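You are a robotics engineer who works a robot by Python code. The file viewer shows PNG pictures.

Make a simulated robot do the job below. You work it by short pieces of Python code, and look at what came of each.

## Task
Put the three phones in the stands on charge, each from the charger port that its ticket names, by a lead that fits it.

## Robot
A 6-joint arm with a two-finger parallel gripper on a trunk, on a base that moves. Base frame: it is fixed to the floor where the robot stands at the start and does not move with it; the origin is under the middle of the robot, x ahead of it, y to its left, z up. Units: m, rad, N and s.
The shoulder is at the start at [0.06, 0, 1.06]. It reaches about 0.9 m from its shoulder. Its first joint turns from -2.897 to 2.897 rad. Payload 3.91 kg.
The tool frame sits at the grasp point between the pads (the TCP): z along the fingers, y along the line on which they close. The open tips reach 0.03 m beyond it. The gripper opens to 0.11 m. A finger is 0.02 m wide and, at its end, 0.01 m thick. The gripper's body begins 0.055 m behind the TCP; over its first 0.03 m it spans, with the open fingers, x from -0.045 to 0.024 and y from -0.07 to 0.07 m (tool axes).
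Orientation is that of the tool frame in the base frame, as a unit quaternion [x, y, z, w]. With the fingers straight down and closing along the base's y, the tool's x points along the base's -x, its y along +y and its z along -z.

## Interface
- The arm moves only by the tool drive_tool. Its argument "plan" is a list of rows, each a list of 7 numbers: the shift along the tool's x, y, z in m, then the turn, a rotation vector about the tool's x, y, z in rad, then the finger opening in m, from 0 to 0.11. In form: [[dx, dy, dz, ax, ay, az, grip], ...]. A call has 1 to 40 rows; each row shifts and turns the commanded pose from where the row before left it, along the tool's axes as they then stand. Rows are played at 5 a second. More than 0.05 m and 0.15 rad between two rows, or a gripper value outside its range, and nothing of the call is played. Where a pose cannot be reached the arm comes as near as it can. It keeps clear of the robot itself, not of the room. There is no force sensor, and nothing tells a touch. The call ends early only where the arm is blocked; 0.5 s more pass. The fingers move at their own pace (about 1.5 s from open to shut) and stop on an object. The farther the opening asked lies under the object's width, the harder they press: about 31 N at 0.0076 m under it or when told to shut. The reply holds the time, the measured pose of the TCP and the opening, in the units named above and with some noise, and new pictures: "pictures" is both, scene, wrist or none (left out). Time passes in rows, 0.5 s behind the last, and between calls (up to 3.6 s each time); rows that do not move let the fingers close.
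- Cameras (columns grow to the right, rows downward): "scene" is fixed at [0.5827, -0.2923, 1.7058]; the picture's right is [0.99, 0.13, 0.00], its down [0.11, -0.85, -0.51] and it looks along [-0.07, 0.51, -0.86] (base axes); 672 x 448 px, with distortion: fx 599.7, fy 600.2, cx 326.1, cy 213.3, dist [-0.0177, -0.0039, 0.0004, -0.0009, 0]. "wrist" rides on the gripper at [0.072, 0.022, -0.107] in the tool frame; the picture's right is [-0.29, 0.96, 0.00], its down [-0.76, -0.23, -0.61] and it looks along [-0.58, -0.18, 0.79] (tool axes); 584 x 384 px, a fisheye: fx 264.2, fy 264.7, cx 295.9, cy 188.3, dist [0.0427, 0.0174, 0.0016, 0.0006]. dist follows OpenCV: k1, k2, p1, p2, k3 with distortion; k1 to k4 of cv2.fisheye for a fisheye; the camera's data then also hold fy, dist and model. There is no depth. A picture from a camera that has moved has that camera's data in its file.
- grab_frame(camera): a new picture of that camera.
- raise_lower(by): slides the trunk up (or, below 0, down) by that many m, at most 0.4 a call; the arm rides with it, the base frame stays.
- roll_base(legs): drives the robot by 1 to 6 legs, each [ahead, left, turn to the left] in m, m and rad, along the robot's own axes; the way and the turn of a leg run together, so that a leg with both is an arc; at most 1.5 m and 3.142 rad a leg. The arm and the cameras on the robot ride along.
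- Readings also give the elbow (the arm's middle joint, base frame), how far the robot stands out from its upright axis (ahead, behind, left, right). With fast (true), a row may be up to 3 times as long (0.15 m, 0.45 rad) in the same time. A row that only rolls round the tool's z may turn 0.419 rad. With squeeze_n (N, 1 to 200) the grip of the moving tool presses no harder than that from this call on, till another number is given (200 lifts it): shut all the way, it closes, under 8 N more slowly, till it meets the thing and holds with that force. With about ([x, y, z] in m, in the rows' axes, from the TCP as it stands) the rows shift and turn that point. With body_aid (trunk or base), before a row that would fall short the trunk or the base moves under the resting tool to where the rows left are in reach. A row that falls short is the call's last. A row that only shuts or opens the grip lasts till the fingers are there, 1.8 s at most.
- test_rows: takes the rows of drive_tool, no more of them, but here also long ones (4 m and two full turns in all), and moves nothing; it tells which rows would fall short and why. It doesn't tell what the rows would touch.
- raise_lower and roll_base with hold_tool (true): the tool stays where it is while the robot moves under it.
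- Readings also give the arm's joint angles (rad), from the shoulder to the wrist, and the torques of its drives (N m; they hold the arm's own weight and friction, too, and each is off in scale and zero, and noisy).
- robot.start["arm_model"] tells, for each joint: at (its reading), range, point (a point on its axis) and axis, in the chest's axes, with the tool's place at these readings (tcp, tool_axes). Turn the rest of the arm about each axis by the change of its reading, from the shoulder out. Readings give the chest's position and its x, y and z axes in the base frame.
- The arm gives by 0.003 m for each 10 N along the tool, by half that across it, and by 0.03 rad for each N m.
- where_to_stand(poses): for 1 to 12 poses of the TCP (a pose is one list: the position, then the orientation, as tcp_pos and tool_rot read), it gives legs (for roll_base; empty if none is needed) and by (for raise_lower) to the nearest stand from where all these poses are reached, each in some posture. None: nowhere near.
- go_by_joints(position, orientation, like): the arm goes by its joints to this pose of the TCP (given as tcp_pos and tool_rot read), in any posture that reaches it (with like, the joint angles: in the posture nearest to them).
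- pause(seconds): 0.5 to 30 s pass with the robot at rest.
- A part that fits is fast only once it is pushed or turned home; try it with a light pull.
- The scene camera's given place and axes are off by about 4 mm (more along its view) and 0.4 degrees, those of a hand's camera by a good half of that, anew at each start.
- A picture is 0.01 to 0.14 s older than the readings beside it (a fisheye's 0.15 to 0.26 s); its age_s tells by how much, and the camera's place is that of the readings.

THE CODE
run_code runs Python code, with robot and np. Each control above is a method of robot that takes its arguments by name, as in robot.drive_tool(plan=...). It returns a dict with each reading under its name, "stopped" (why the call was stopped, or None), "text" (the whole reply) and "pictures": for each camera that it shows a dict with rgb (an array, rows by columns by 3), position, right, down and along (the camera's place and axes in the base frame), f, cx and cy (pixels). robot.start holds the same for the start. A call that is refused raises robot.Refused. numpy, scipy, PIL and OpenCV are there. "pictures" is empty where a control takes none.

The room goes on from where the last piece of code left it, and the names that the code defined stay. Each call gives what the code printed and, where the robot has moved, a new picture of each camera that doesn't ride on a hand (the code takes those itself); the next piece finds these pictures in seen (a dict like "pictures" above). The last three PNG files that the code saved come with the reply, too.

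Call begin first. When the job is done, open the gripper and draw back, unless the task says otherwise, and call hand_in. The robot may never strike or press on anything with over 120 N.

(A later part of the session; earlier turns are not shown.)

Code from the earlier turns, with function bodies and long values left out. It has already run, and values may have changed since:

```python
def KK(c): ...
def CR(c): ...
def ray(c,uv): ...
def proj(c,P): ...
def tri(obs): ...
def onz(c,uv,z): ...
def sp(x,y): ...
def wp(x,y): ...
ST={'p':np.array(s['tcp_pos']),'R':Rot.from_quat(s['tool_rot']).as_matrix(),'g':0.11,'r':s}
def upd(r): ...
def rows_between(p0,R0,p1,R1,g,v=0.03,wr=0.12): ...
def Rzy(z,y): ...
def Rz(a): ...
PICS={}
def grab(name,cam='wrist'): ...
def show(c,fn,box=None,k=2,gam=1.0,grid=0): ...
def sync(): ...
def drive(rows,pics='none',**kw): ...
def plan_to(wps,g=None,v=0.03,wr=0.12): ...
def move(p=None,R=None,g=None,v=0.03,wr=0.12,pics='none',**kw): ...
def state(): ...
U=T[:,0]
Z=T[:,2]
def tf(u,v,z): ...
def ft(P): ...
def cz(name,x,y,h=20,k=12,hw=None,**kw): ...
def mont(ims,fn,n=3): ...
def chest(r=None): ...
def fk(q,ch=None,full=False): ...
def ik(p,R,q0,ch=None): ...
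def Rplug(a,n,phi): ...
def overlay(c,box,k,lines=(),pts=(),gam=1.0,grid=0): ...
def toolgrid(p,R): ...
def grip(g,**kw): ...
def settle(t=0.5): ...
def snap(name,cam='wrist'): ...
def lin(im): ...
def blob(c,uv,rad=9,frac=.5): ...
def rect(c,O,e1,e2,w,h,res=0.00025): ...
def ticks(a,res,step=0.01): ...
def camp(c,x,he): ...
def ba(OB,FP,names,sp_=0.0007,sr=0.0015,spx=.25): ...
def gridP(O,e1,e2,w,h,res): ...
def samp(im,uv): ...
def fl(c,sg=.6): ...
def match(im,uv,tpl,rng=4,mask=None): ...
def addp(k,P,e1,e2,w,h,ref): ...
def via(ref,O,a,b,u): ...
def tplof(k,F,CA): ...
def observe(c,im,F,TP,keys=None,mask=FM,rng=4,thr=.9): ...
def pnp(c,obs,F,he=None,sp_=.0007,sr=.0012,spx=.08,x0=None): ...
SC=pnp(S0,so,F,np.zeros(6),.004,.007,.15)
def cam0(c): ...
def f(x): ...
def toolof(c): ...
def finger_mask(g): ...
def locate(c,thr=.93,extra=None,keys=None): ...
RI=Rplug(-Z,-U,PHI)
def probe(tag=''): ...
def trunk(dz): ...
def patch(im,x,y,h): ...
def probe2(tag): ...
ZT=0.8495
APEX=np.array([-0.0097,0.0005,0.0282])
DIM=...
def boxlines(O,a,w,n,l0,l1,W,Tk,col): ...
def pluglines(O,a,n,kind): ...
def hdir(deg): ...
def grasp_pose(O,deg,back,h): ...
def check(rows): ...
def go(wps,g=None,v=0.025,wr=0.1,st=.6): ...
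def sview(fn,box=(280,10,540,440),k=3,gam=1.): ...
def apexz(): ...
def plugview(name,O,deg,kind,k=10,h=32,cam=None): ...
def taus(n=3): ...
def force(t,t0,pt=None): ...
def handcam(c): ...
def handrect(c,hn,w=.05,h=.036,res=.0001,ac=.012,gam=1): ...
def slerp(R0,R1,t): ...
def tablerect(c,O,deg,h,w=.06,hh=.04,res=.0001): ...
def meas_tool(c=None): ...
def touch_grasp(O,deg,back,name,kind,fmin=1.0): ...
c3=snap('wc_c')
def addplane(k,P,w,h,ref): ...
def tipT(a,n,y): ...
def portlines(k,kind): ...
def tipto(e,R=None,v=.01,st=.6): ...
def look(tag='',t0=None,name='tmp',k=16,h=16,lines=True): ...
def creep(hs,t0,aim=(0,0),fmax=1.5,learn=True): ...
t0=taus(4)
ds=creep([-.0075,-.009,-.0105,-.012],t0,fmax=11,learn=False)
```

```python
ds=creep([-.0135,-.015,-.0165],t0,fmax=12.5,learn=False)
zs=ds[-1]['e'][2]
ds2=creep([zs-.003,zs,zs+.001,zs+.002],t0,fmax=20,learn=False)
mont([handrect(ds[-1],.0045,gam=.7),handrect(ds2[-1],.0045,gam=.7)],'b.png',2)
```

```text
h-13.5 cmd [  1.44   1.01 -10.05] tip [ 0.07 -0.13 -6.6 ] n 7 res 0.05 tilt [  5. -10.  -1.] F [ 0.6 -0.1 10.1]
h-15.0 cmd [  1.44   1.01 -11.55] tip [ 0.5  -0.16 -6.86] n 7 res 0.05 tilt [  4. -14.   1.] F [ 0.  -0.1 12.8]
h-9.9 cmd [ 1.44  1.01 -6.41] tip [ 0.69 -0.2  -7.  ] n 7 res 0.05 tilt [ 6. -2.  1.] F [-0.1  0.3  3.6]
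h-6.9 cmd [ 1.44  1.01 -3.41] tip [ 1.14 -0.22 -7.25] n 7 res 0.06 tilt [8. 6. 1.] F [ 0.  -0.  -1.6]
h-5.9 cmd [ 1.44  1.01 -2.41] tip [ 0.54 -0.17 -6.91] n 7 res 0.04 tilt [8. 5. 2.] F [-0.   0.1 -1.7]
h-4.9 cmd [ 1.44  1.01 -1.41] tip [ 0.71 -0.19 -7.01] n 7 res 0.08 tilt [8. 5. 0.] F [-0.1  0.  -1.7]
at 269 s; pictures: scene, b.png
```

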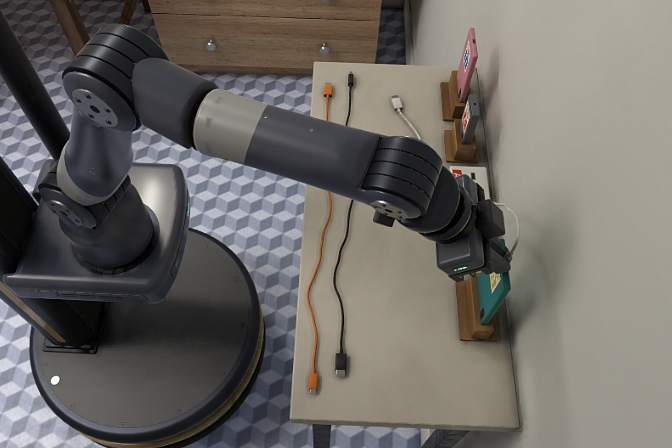

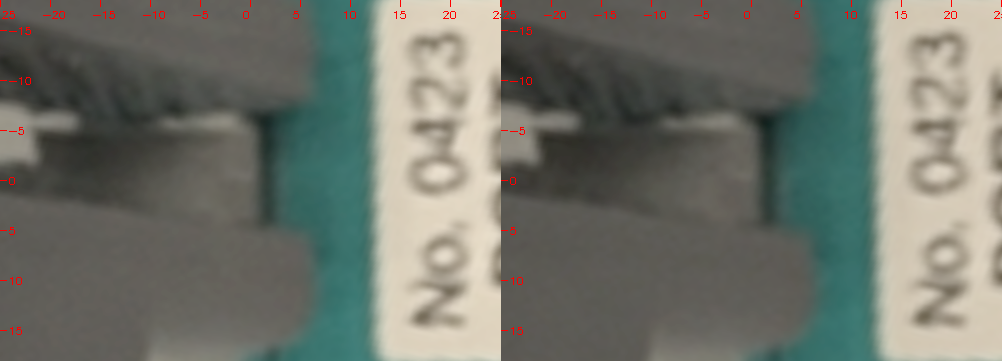

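```python
ds=creep([zs-.001,zs-.0025],t0,fmax=2.5,learn=False)
grip(.026);settle();d=look('open',t0)
go([(ST['cp']-.03*ST['cR'][:,2],None)],v=.008);c=snap('teal_in');show(c,'a.png',(200,40,400,220),5)
go([(ST['cp']-.07*U+.01*Z,None)]);sview('b.png')
```

```text
h-7.9 cmd [ 1.44  1.01 -4.41] tip [ 0.62 -0.26 -6.94] n 7 res 0.04 tilt [4. 5. 2.] F [ 0.2  0.4 -1. ]
h-9.4 cmd [ 1.44  1.01 -5.91] tip [ 0.36 -0.2  -6.79] n 7 res 0.02 tilt [ 6. -0.  2.] F [0.1 0.6 2.9]
open cmd [ 1.44  1.01 -5.91] tip [-0.22 -0.21 -8.24] n 7 res 0.06 tilt [ 6. -2. -5.] F [-0.   0.   0.2]
at 278 s; pictures: scene, a.png, b.png
```

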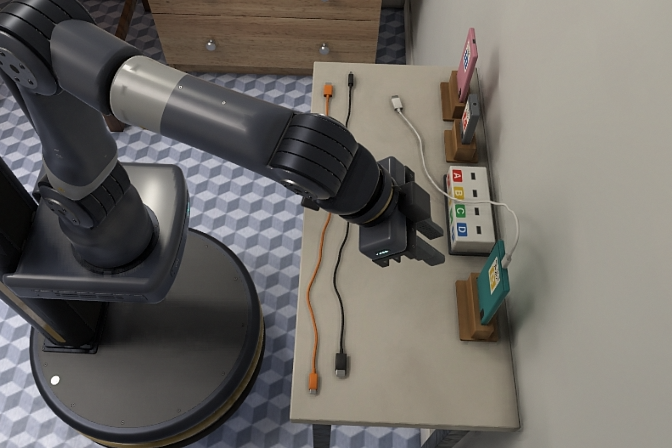

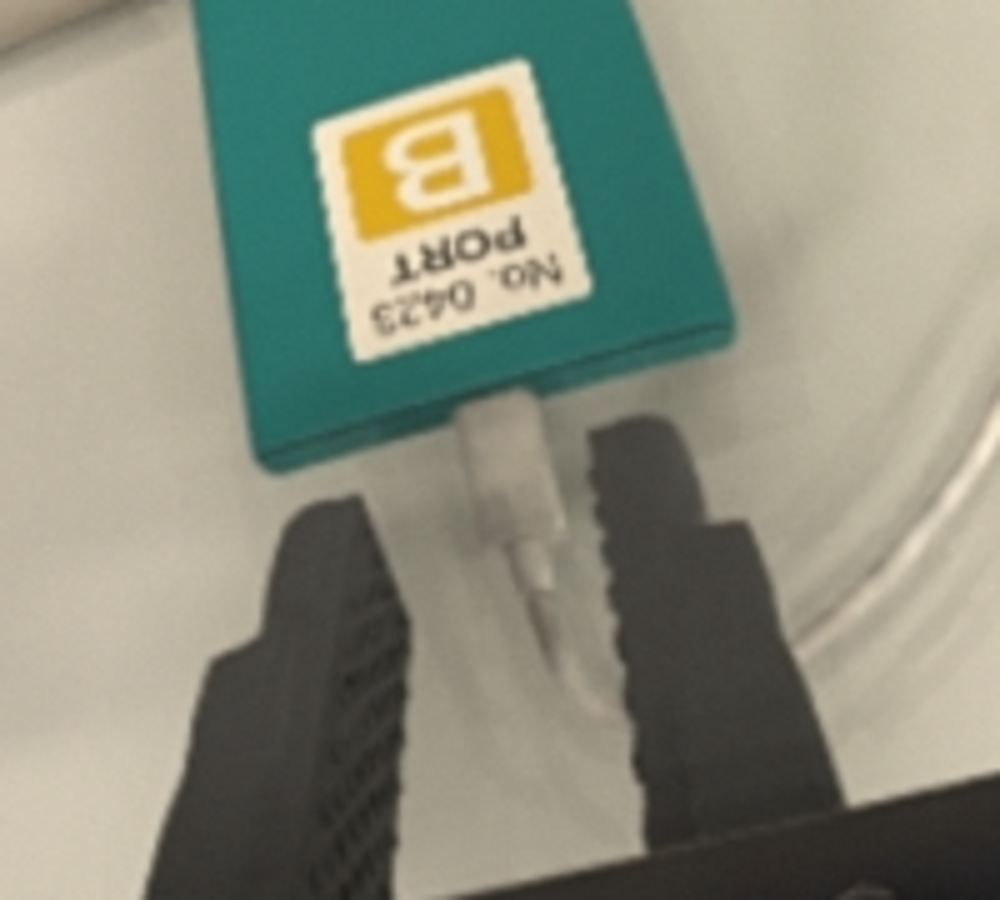

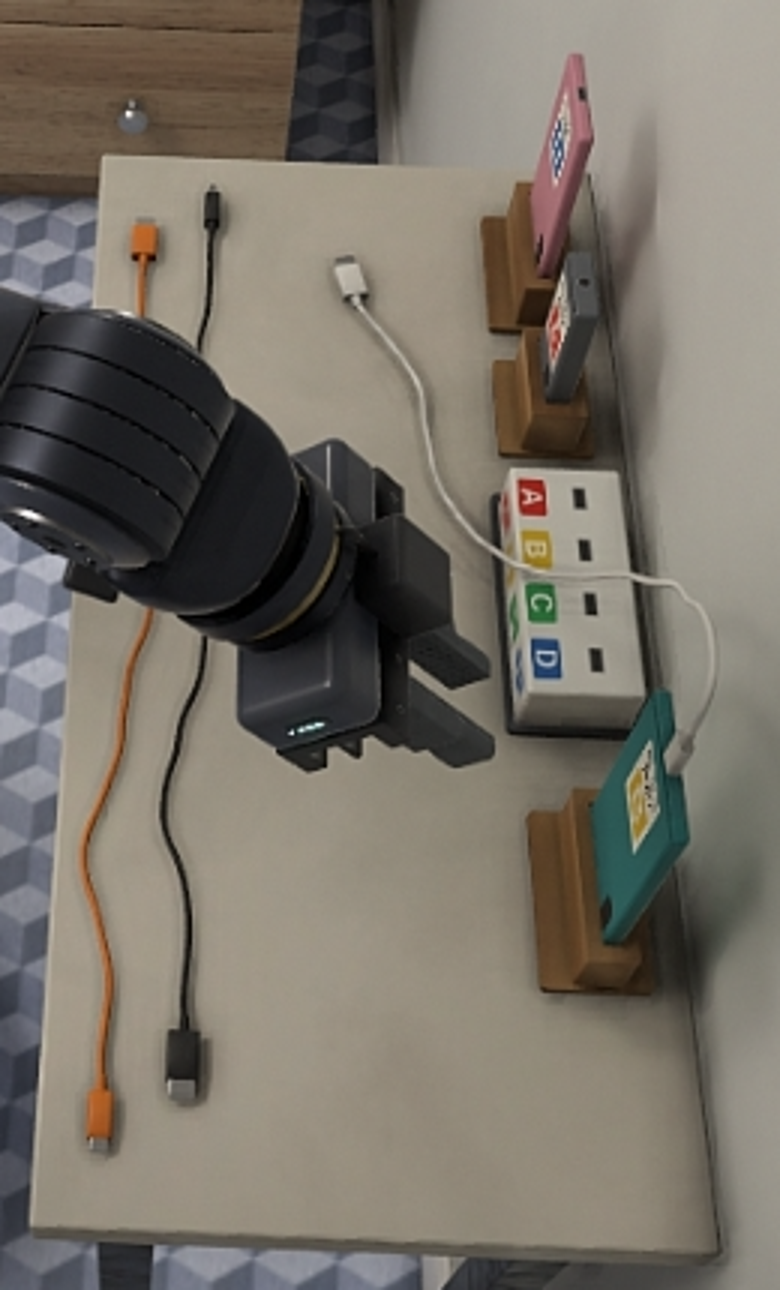

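```python
b1=onz(SC,sp(356,297),ZT+.004);f1=onz(SC,sp(347,265),ZT+.006);print(ft(b1),ft(f1))
deg=np.degrees(np.arctan2(*(ft(f1-b1)[[1,0]])));print(deg)
p,R=grasp_pose(f1,100,.016,.04)
go([(tf(.60,.12,1.08),None),(tf(.60,.30,1.02),R)],g=.036,wr=.12);go([(p,R)]);state()
c=snap('wa2');d=cam0(c);show(c,'a.png')
mont([tablerect(d,f1,deg,.0075)],'b.png',1)
```

```text
[0.6616 0.3991 0.8535] [0.6563 0.4231 0.8555]
102.49926282413635
t 286.8 p [0.6188 0.4554 0.9203] err mm [-1.8  1.7  5.2] mrad [ 9.  5. -4.] gap 0.0357 q [-0.098, 0.768, 0.0, 1.051, 0.885, 1.471, 1.333] tau [0.05, -17.87, -0.31, -6.23, 0.92, 0.25, 0.02]
at 287 s; pictures: scene, a.png, b.png
```

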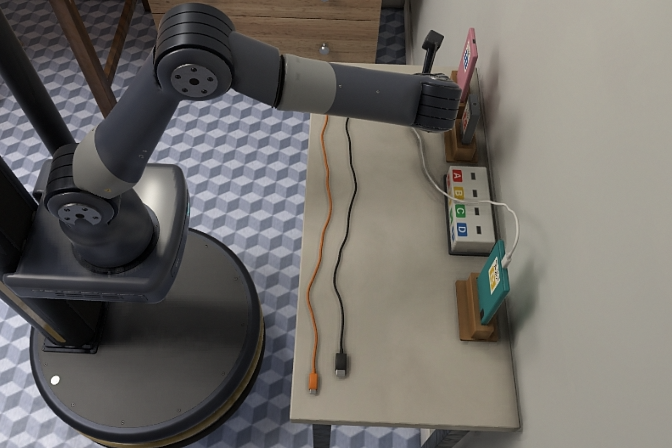

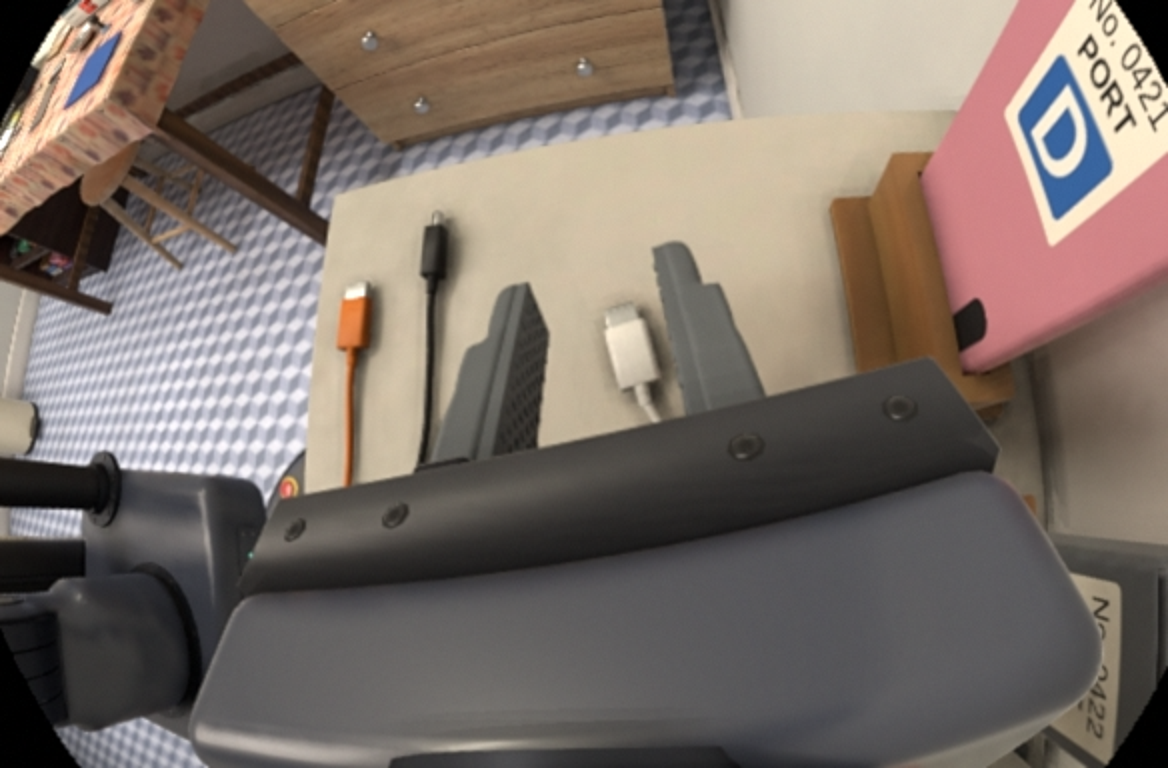

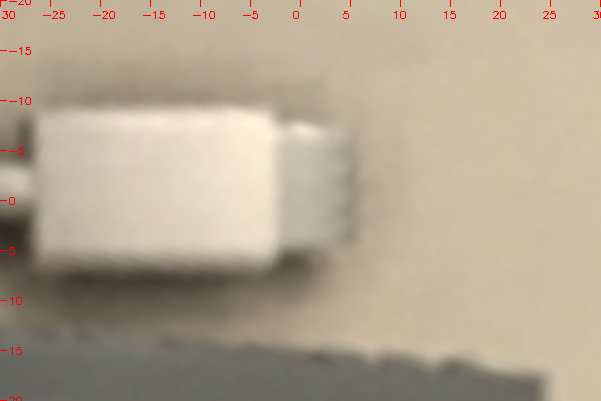

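```python
def shifted(O,deg,da,dw): 
    a=hdir(deg);return O+da*a+dw*np.cross(a,Z)
Oc=shifted(f1,deg,-.0023,-.0015);deg=102
t0=touch_grasp(Oc,deg,.017,'wa','A')
im1=plugview('wa_t',Oc,deg,'A',6,30)
grip(0.0);settle(.5);print(apexz(),force(taus(2),t0,APEX),ST['r']['finger_gap'])
c1=snap('wa_g')
go([(ST['cp']+.03*Z,None)],v=.006);state();c2=snap('wa_l')
mont([handrect(PICS['wa_t'],.006,gam=.7),handrect(c1,.006,gam=.7),handrect(c2,.006,gam=.7)],'a.png',3)
```

```text
err [-3.2565  0.9793  2.2276]
[850.8 853.7 852.8 852.7] [ 0.1 -0.   0.2]
[850.1 852.7 850.8 852.3] [-0.1 -0.   0.1]
[849.4 852.7 850.8 852.3] [ 0.  -0.1 -0. ]
[848.7 852.5 850.3 852.1] [0.2 1.1 1.6]
[848.7 851.5 850.9 852.7] [ 1.1246 -0.3566  2.9976] 0.0146
t 303.4 p [0.6221 0.4496 0.9052] err mm [-2.5 -0.1  1. ] mrad [10.  5. -3.] gap 0.0146 q [-0.087, 0.806, 0.0, 1.03, 0.878, 1.494, 1.292] tau [0.08, -18.1, -0.39, -6.26, 0.98, 0.24, 0.05]
at 303 s; pictures: scene, a.png
```

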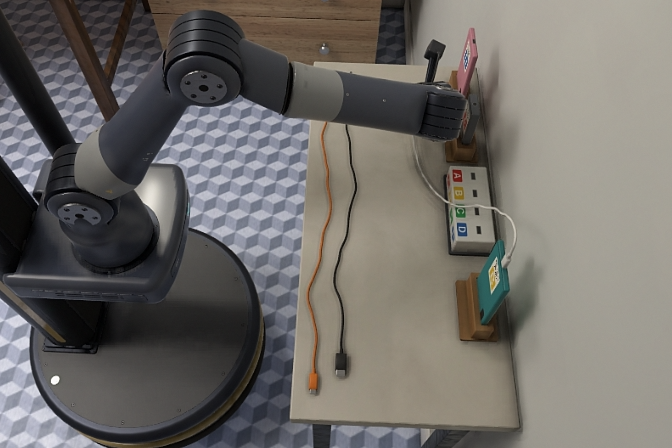

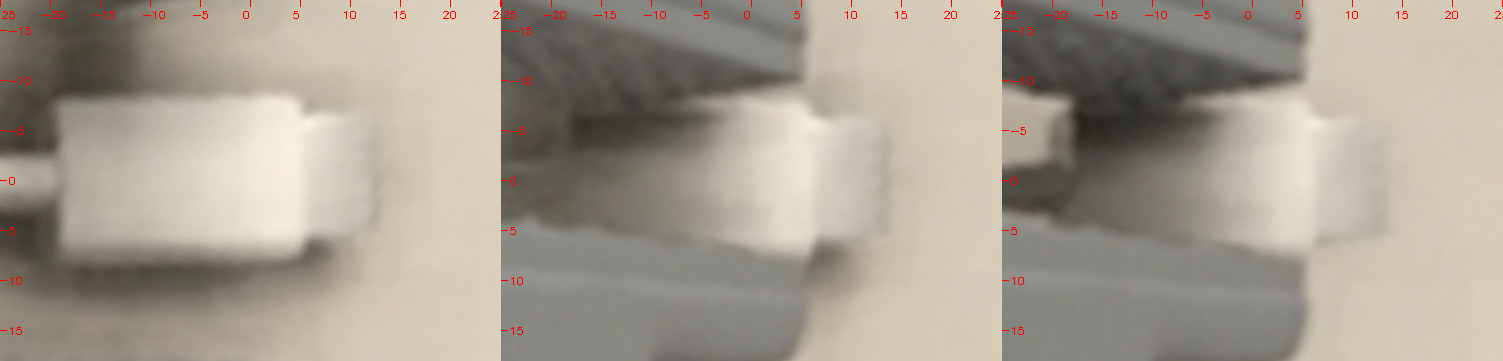

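```python
Rg=ST['cR'].copy()
go([(tf(.645,.36,.95),None),(tf(.65,.30,.99),slerp(Rg,RI,.5))]);a=sview(None)
go([(tf(.68,.215,.98),RI)]);state();b=sview(None);mont([a,b],'a.png',2)
c3=snap('wa_c');show(c3,'b.png')
mont([handrect(c2,.0062),handrect(c3,.0062)],'c.png',2)
```

```text
t 310.8 p [0.655  0.2795 0.9802] err mm [-1.3  0.3  0.2] mrad [ 5. -0. -5.] gap 0.0146 q [-0.075, 0.321, 0.0, 1.452, -0.072, 0.672, 0.117] tau [0.17, -11.85, -0.23, -7.41, -0.02, -0.75, -0.02]
at 311 s; pictures: scene, a.png, b.png, c.png
```

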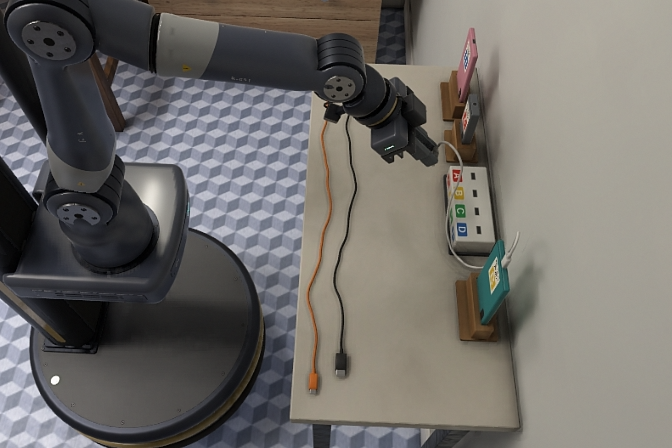

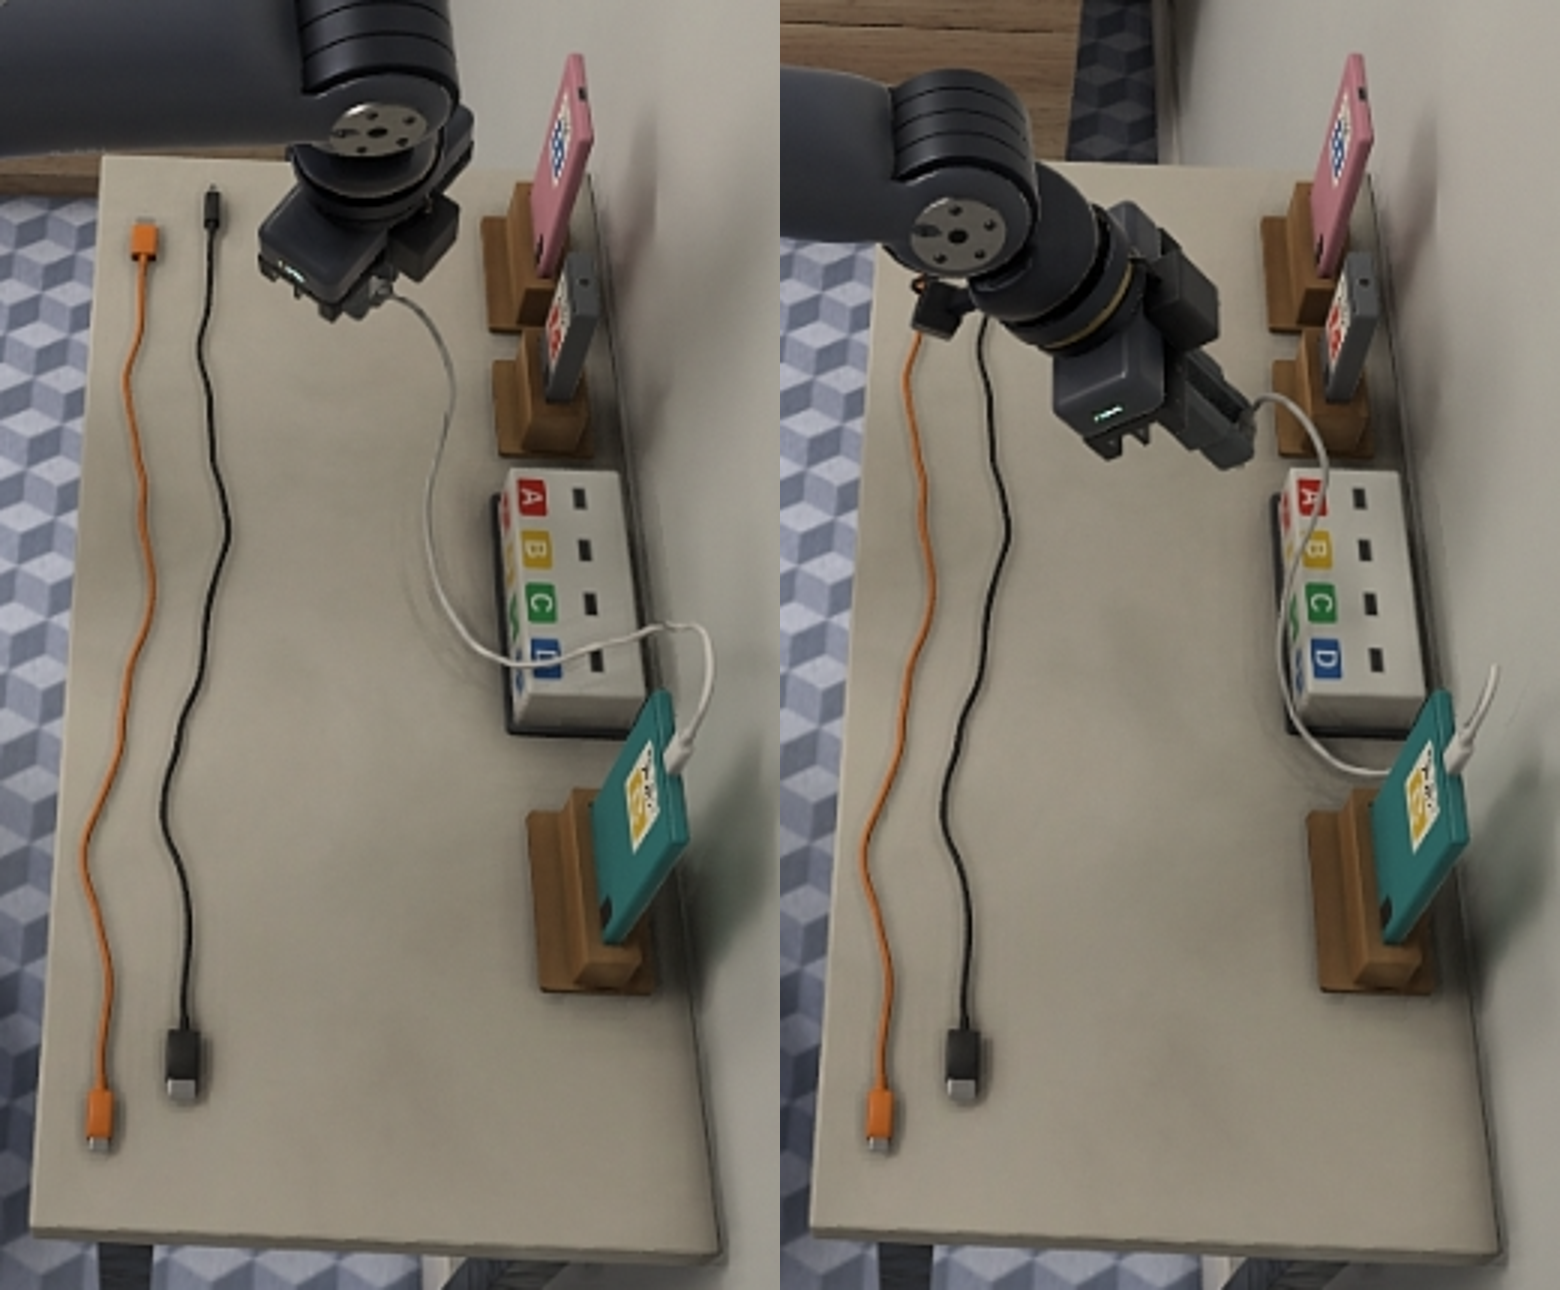

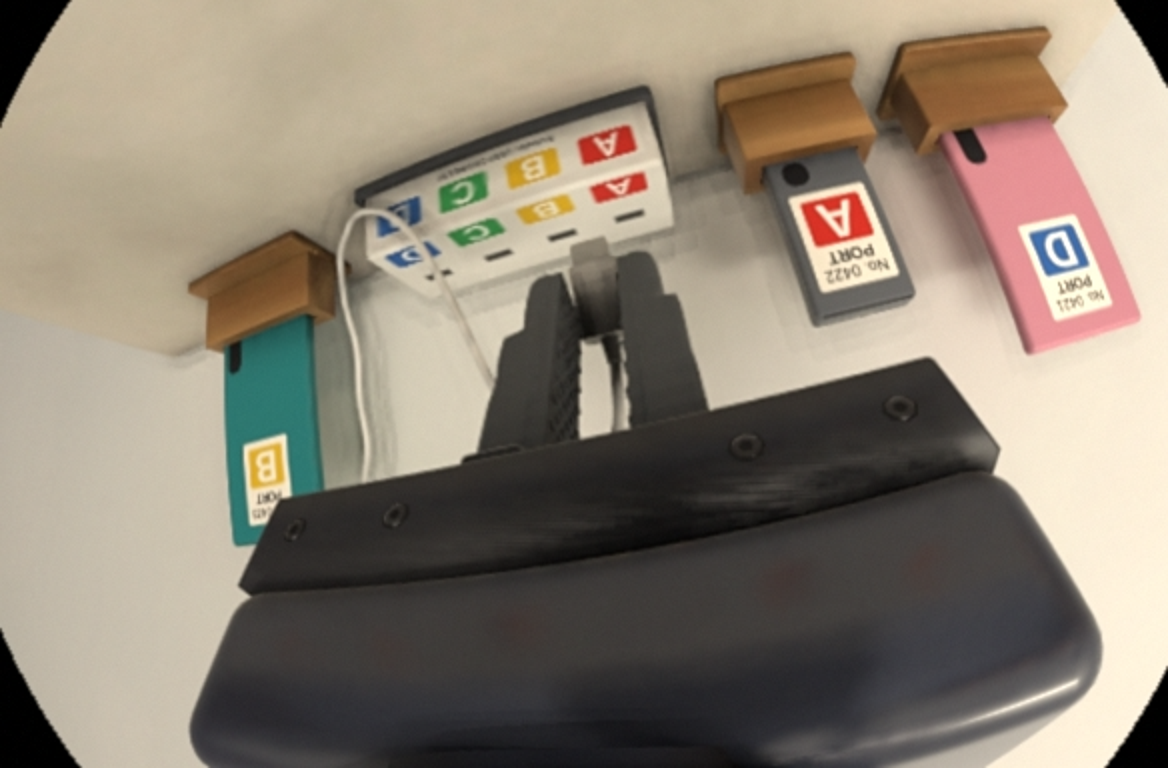

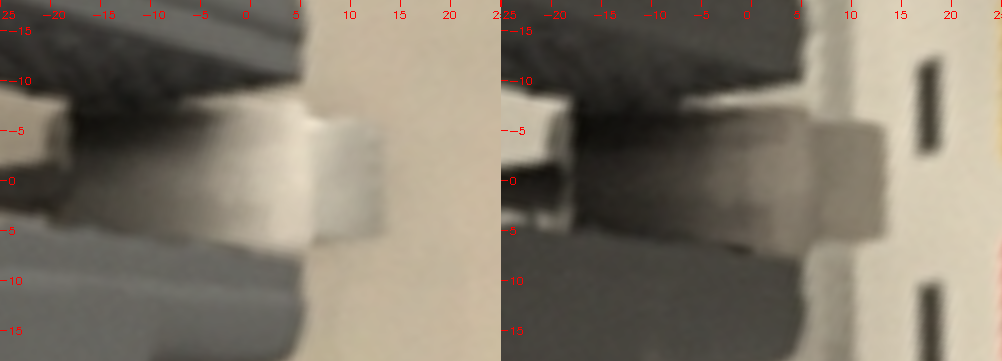

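```python
TIP=tipT(.0257,.0026,.0003);KIND='A';PORT='B';DIM['A']['l']=.0085
tipto([-.03,0,.04]);tipto([0,0,.014]);d1=look('h14');OFFS=[d1['e']-d1['ec']]
t0=taus(4)
ds=creep([.007,.004,.0025,.0015,.0005,-.0005,-.0015,-.0025],t0)
print(ds[-1]['ob'])
sel=[ds[1],ds[-2],ds[-1]]
mont([d['im'] for d in sel]+[d['raw'] for d in sel],'a.png',3);show(ds[-1],'b.png')
```

```text
h14 cmd [ 0.  0. 14.] tip [-0.42  0.28 13.04] n 23 res 0.07 tilt [ 5.  4. -3.] F 
h7.0 cmd [ 0.42 -0.28  7.96] tip [-1.07 -0.58  6.53] n 21 res 0.08 tilt [ 5.  5. -3.] F [ 0.2  0.1 -0. ]
h4.0 cmd [0.95 0.01 5.19] tip [-0.35 -0.64  3.43] n 20 res 0.09 tilt [ 5.  5. -3.] F [-0.2  0.   0.1]
h2.5 cmd [1.07 0.22 3.88] tip [ 0.45 -0.19  1.65] n 19 res 0.07 tilt [ 5.  5. -3.] F [ 0.1 -0.2 -0. ]
h1.5 cmd [0.96 0.27 3.1 ] tip [ 0.46 -0.19  1.67] n 19 res 0.07 tilt [ 5.  5. -3.] F [ 0.  0. -0.]
h0.5 cmd [0.87 0.31 2.06] tip [ 1.17 -0.36  0.07] n 19 res 0.09 tilt [ 5.  4. -3.] F [ 0.7  0.1 -0.2]
h-0.5 cmd [0.87 0.31 1.06] tip [ 1.    0.12 -0.56] n 18 res 0.09 tilt [ 5. -2. -3.] F [ 2.7 -0.4  1. ]
['tA', 'fA', 'A', 'fB', 'tC', 'fC', 'tealL', 'tealC', 'greyL', 'greyT', 'greyC', 'tealLl', 'tealTl', 'tealLr', 'greyLl', 'greyTl', 'greyLr', 'greyTr']
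at 330 s; pictures: scene, a.png, b.png
```

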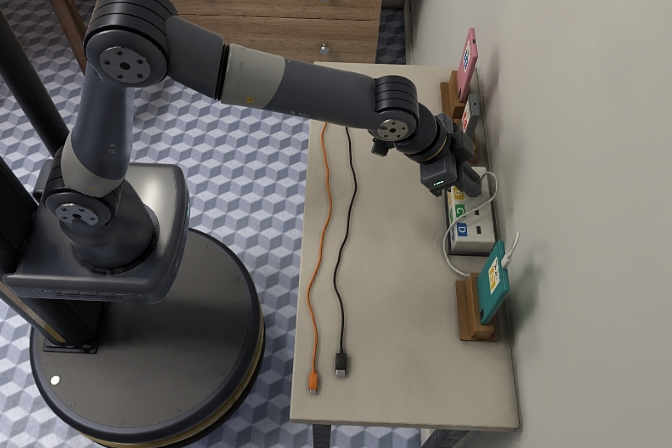

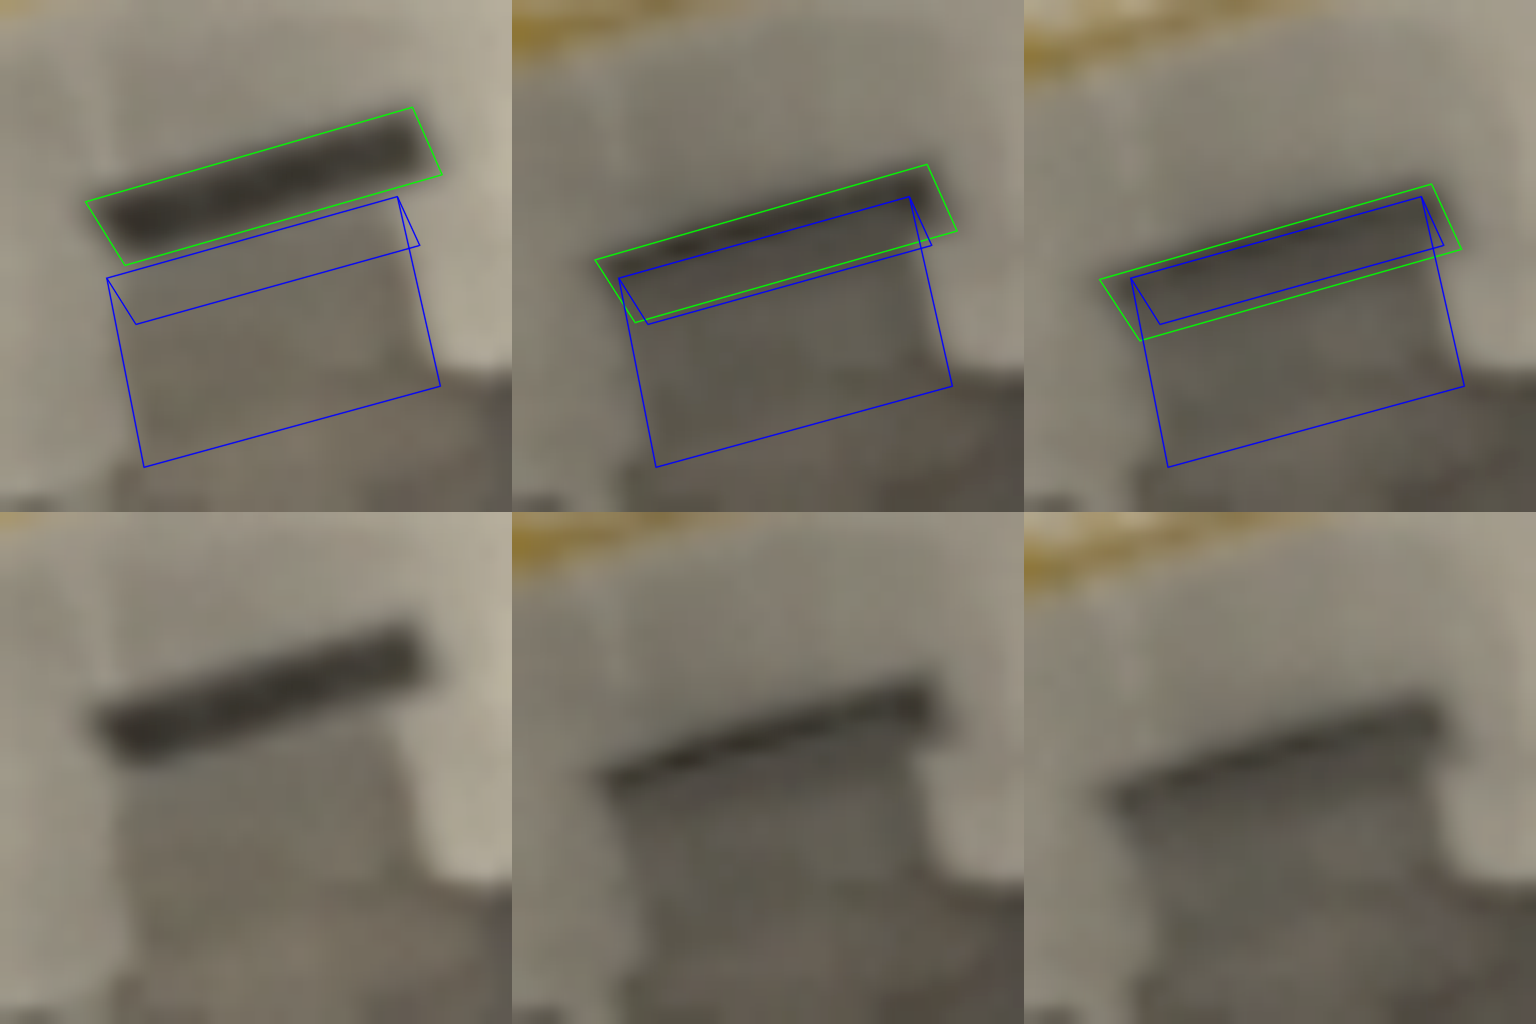

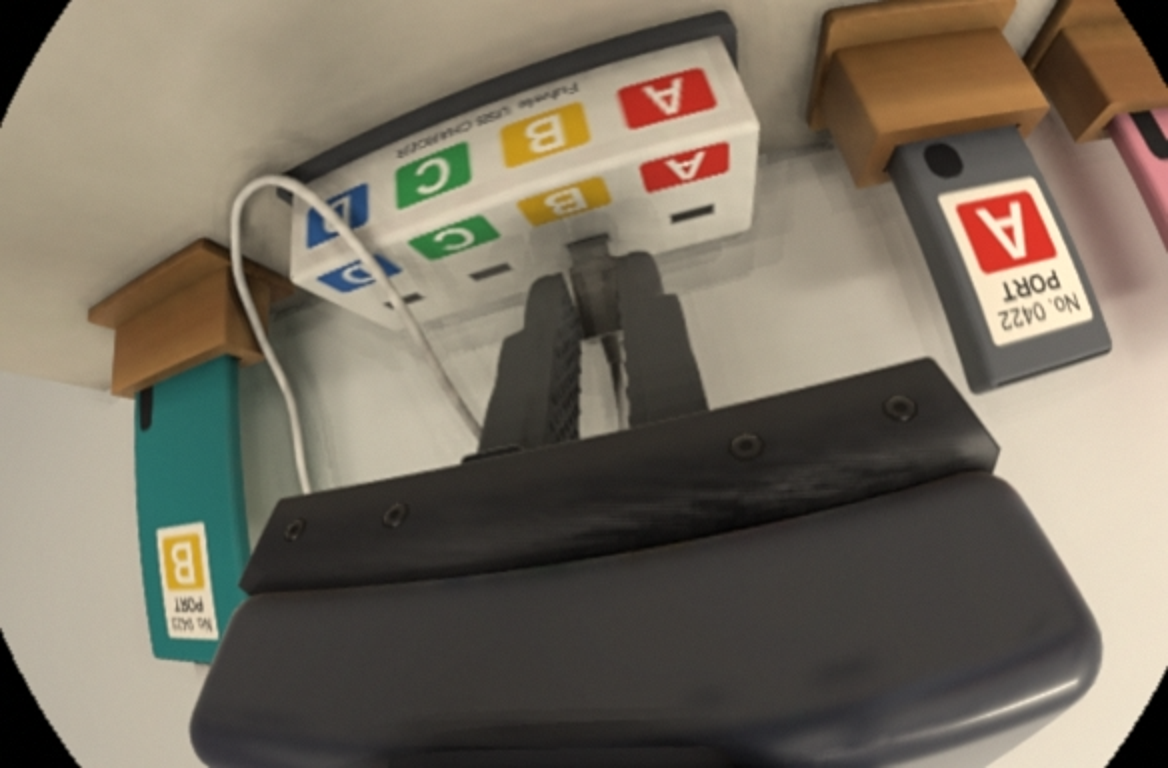

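```python
def insert(h0,aim,t0,step=.001,fmax=12,depth=None,nmax=20,gain=(.00012,.00008)):
    ds=[];h=h0;aim=np.array(aim,float);off=np.mean(OFFS[-5:],0)
    for i in range(nmax):
        tipto(np.array([aim[0],aim[1],h])-off,v=.003);d=look('h%.1f aim %.1f %.1f'%(h*1000,aim[0]*1000,aim[1]*1000),t0);ds.append(d)
        f=d['F'];aim+=np.clip(f[:2]*np.array(gain),-.0005,.0005)
        if f[2]>fmax or np.hypot(*f[:2])>6 or (depth and d['e'][2]<-depth): break
        h-=step if f[2]<3 else 1.5*step
    ST['h']=h;ST['aim']=aim
    return ds
ds=insert(-.001,(.0011,0),t0,fmax=8,nmax=9)
sel=[ds[0],ds[len(ds)//2],ds[-1]]
mont([d['im'] for d in sel]+[d['raw'] for d in sel],'a.png',3)
mont([handrect(c3,.0062,gam=.7),handrect(ds[-1],.0062,gam=.7)],'b.png',2)
```

```text
h-1.0 aim 1.1 0.0 cmd [1.97 0.31 0.56] tip [ 1.13  0.29 -1.09] n 17 res 0.08 tilt [ 4.  2. -4.] F [-1.7 -0.8  0.8]
h-2.0 aim 0.9 -0.1 cmd [ 1.77  0.25 -0.44] tip [ 1.16  0.37 -1.15] n 17 res 0.08 tilt [ 4.  2. -4.] F [-1.5 -1.3  1.4]
h-3.0 aim 0.7 -0.2 cmd [ 1.58  0.14 -1.44] tip [ 1.24  0.33 -1.62] n 16 res 0.08 tilt [ 6. -0. -2.] F [-1.7  0.5  2.6]
h-4.0 aim 0.5 -0.1 cmd [ 1.38  0.18 -2.44] tip [ 1.17  0.28 -1.88] n 17 res 0.09 tilt [ 6. -3. -2.] F [0.2 0.7 2.8]
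h-5.0 aim 0.5 -0.1 cmd [ 1.4   0.24 -3.44] tip [ 1.11  0.17 -2.32] n 18 res 0.10 tilt [ 6. -4. -2.] F [0.1 0.4 3.6]
h-6.5 aim 0.5 -0.0 cmd [ 1.42  0.27 -4.94] tip [ 1.17  0.1  -3.01] n 17 res 0.09 tilt [ 6. -3. -2.] F [-1.5  0.6  4.9]
h-8.0 aim 0.4 0.0 cmd [ 1.23  0.32 -6.44] tip [ 1.15  0.09 -3.68] n 17 res 0.09 tilt [ 4. -9. -4.] F [-0.1 -1.1  7. ]
h-9.5 aim 0.4 -0.1 cmd [ 1.23  0.23 -7.94] tip [ 1.23  0.07 -3.99] n 16 res 0.08 tilt [  6. -12.  -1.] F [-0.2  0.6  8.3]
at 346 s; pictures: scene, a.png, b.png
```

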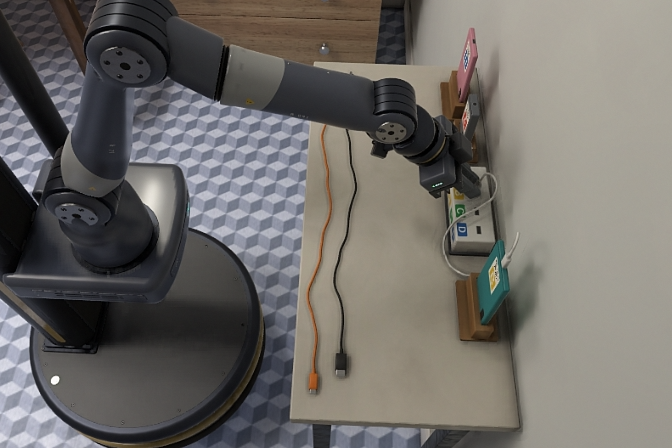

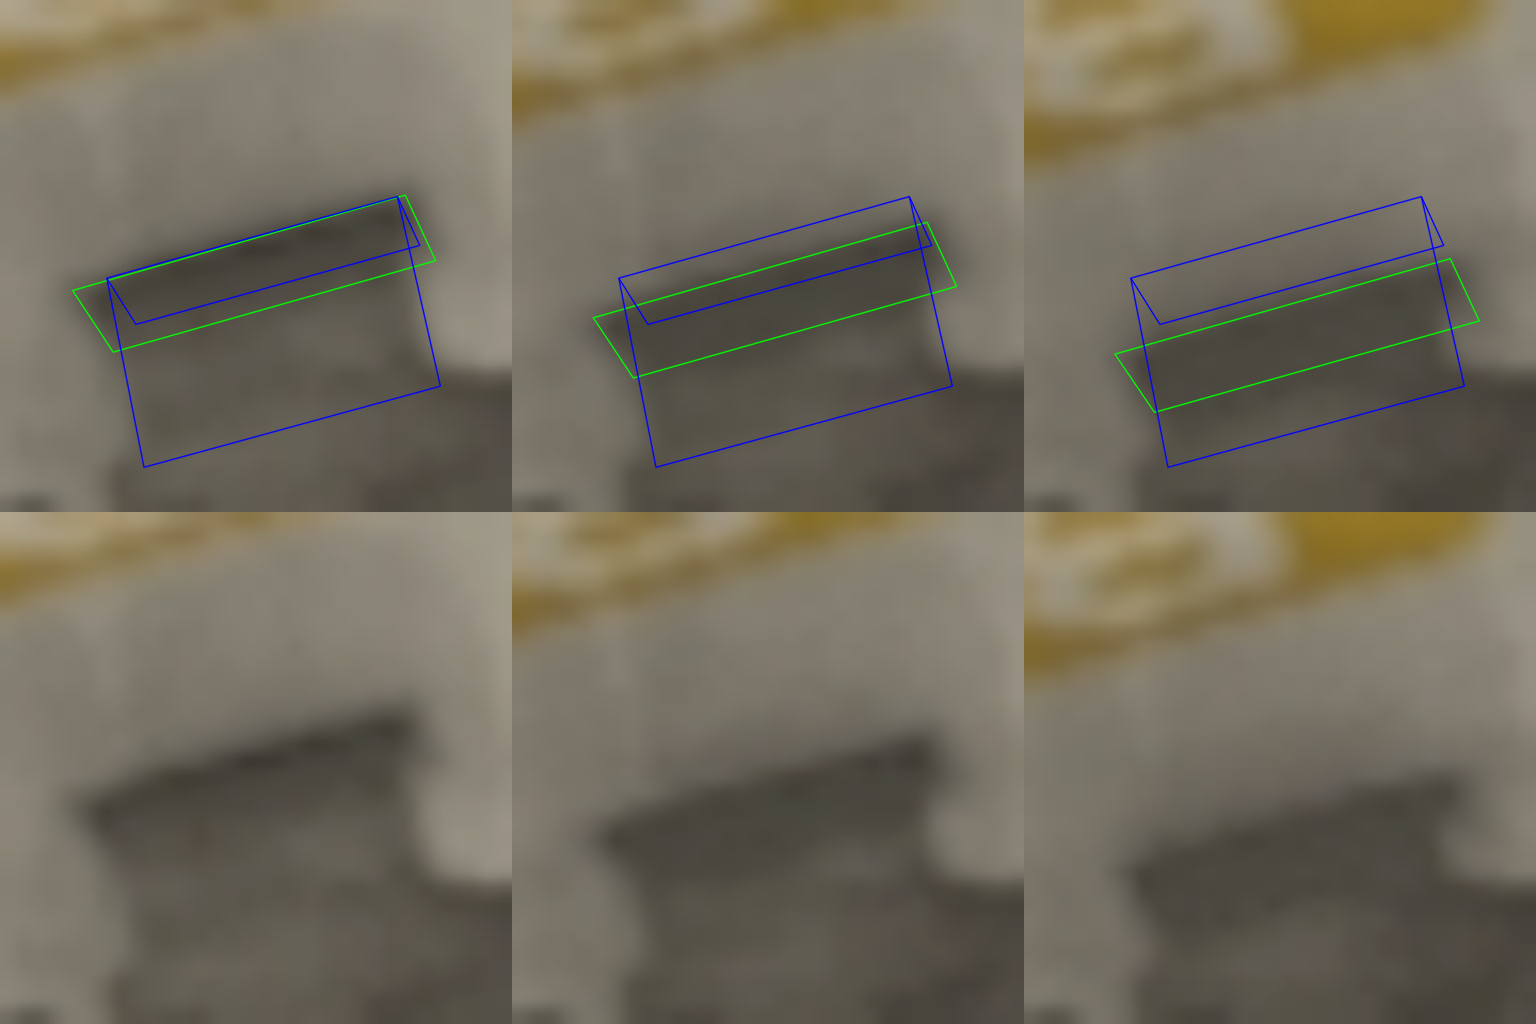

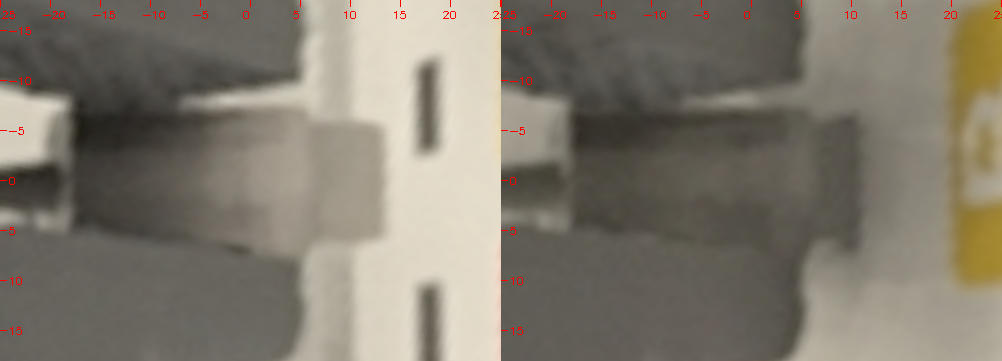

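```python
ds=insert(ST['h'],ST['aim'],t0,fmax=16,nmax=12)
sel=[ds[0],ds[len(ds)//2],ds[-1]]
mont([d['im'] for d in sel]+[d['raw'] for d in sel],'a.png',3)
mont([handrect(c3,.0062,gam=.7),handrect(ds[-1],.0062,gam=.7)],'b.png',2)
```

```text
h-9.5 aim 0.3 -0.0 cmd [ 1.2   0.28 -7.94] tip [ 1.24  0.06 -4.  ] n 16 res 0.08 tilt [  6. -12.  -1.] F [0.1 0.6 7.9]
h-11.0 aim 0.3 0.0 cmd [ 1.21  0.33 -9.44] tip [ 1.27  0.01 -4.49] n 16 res 0.07 tilt [  6. -11.  -1.] F [-2.   0.4  9.5]
h-12.5 aim 0.1 0.0 cmd [  0.97   0.36 -10.94] tip [ 1.22  0.04 -5.02] n 17 res 0.09 tilt [  4. -12.  -3.] F [-2.1 -1.1 11. ]
h-14.0 aim -0.2 -0.0 cmd [  0.71   0.27 -12.44] tip [ 1.26 -0.01 -8.37] n 17 res 0.08 tilt [ 5. -9. -2.] F [-2.   0.3  8.6]
h-15.5 aim -0.4 -0.0 cmd [  0.47   0.29 -13.94] tip [ 1.24 -0.05 -8.88] n 17 res 0.08 tilt [  6. -12.  -2.] F [0.2 0.6 8.5]
h-17.0 aim -0.4 0.0 cmd [  0.5    0.34 -15.44] tip [ 1.19 -0.09 -9.15] n 18 res 0.09 tilt [  6. -14.  -2.] F [-0.1  0.5 10.1]
h-18.5 aim -0.4 0.1 cmd [  0.49   0.38 -16.94] tip [ 1.23 -0.09 -9.17] n 17 res 0.08 tilt [  4. -17.  -3.] F [-0.  -1.4 12. ]
h-20.0 aim -0.4 -0.0 cmd [  0.49   0.26 -18.44] tip [ 1.26 -0.1  -9.22] n 18 res 0.10 tilt [  6. -21.  -2.] F [ 0.1  0.6 15. ]
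h-21.5 aim -0.4 0.0 cmd [  0.5    0.31 -19.94] tip [ 1.28 -0.1  -9.25] n 18 res 0.09 tilt [  6. -24.  -1.] F [-0.1  0.5 16.7]
at 363 s; pictures: scene, a.png, b.png
```

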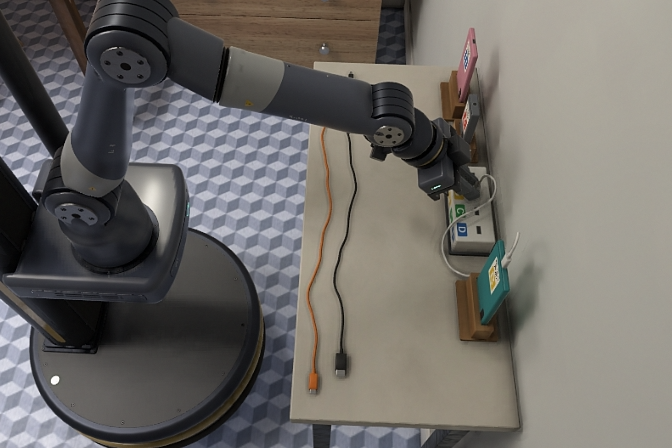

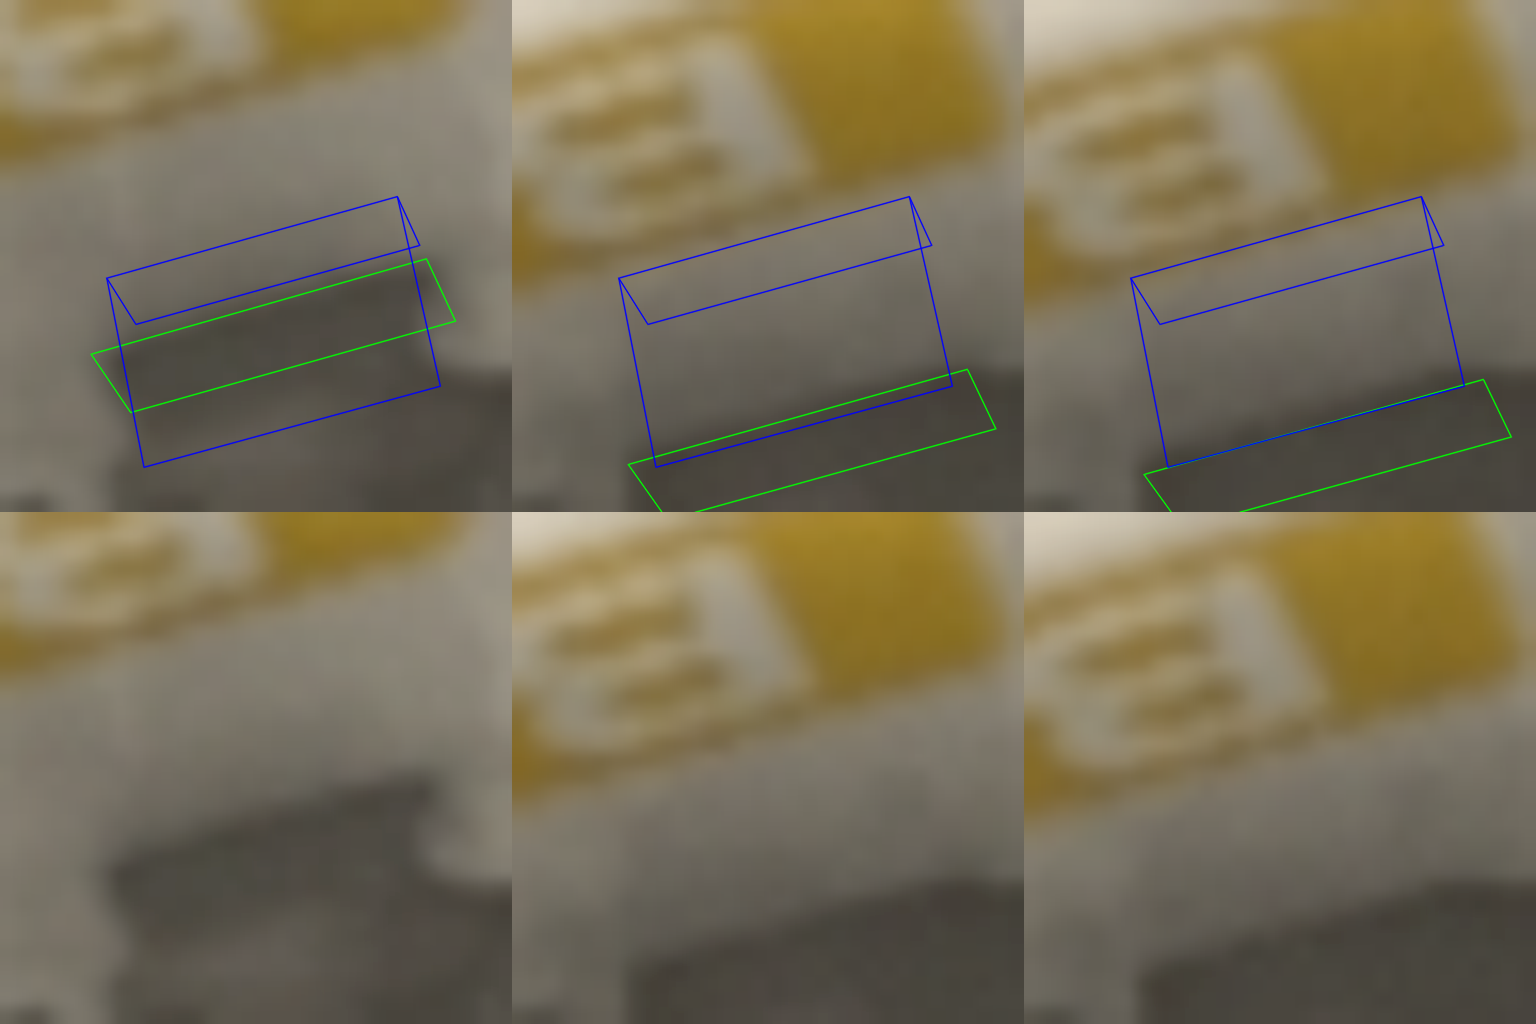

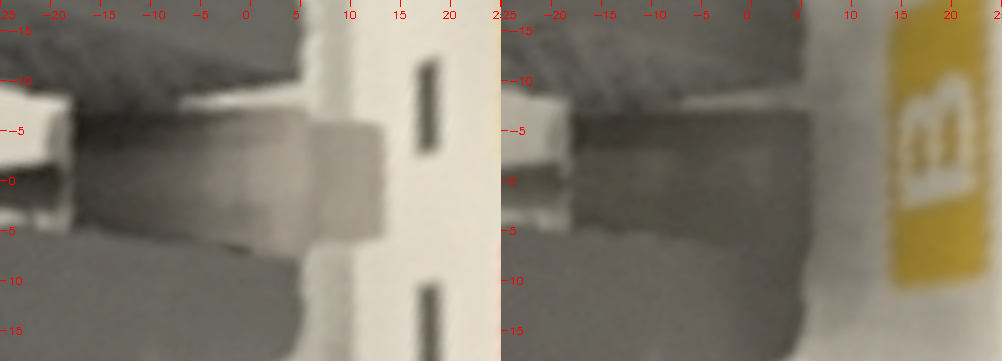

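```python
def unload(t0,zs,es,pull=2.0):
    off=np.mean(OFFS[-5:],0);h=ST['h'];aim=ST['aim'].copy()
    for hh,w_ in[((h+zs)/2,.5),(zs,1)]:
        a_=aim*(1-w_)+np.array(es)*w_;tipto(np.array([*a_,hh])-off,v=.003);d=look('unload',t0)
    hh=zs
    for i in range(4):
        if d['F'][2]<-pull: break
        hh+=.0008;tipto(np.array([*a_,hh])-off,v=.003);d=look('pull',t0)
    tipto(np.array([*a_,zs-.0008])-off,v=.003);d=look('rest',t0)
    return d
d=unload(t0,-.0092,(.0009,0))
grip(.024);settle();d=look('open',t0)
go([(ST['cp']-.03*ST['cR'][:,2],None)],v=.008);c=snap('B_in');show(c,'a.png',(100,20,400,220),4)
go([(ST['cp']-.08*U+.03*Z,None)]);sview('b.png')
```

```text
unload cmd [  1.12   0.33 -13.79] tip [ 1.26 -0.09 -9.3 ] n 17 res 0.08 tilt [ 5. -9. -2.] F [-1.8  0.3  8.9]
unload cmd [ 1.77  0.31 -7.64] tip [ 1.17 -0.1  -9.27] n 17 res 0.08 tilt [ 6.  2. -2.] F [ 0.3  1.6 -0.8]
pull cmd [ 1.77  0.31 -6.84] tip [ 1.25 -0.33 -9.28] n 18 res 0.07 tilt [ 6.  6. -5.] F [ 0.1  0.4 -3.3]
rest cmd [ 1.77  0.31 -8.44] tip [ 1.32 -0.38 -9.3 ] n 18 res 0.08 tilt [ 6.  5. -4.] F [ 0.1  2.  -1.3]
open cmd [ 1.77  0.31 -8.44] tip [ 1.07 -0.6  -9.81] n 17 res 0.07 tilt [ 6.  5. -4.] F [ 0.3 -0.1 -0.2]
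at 378 s; pictures: scene, a.png, b.png
```

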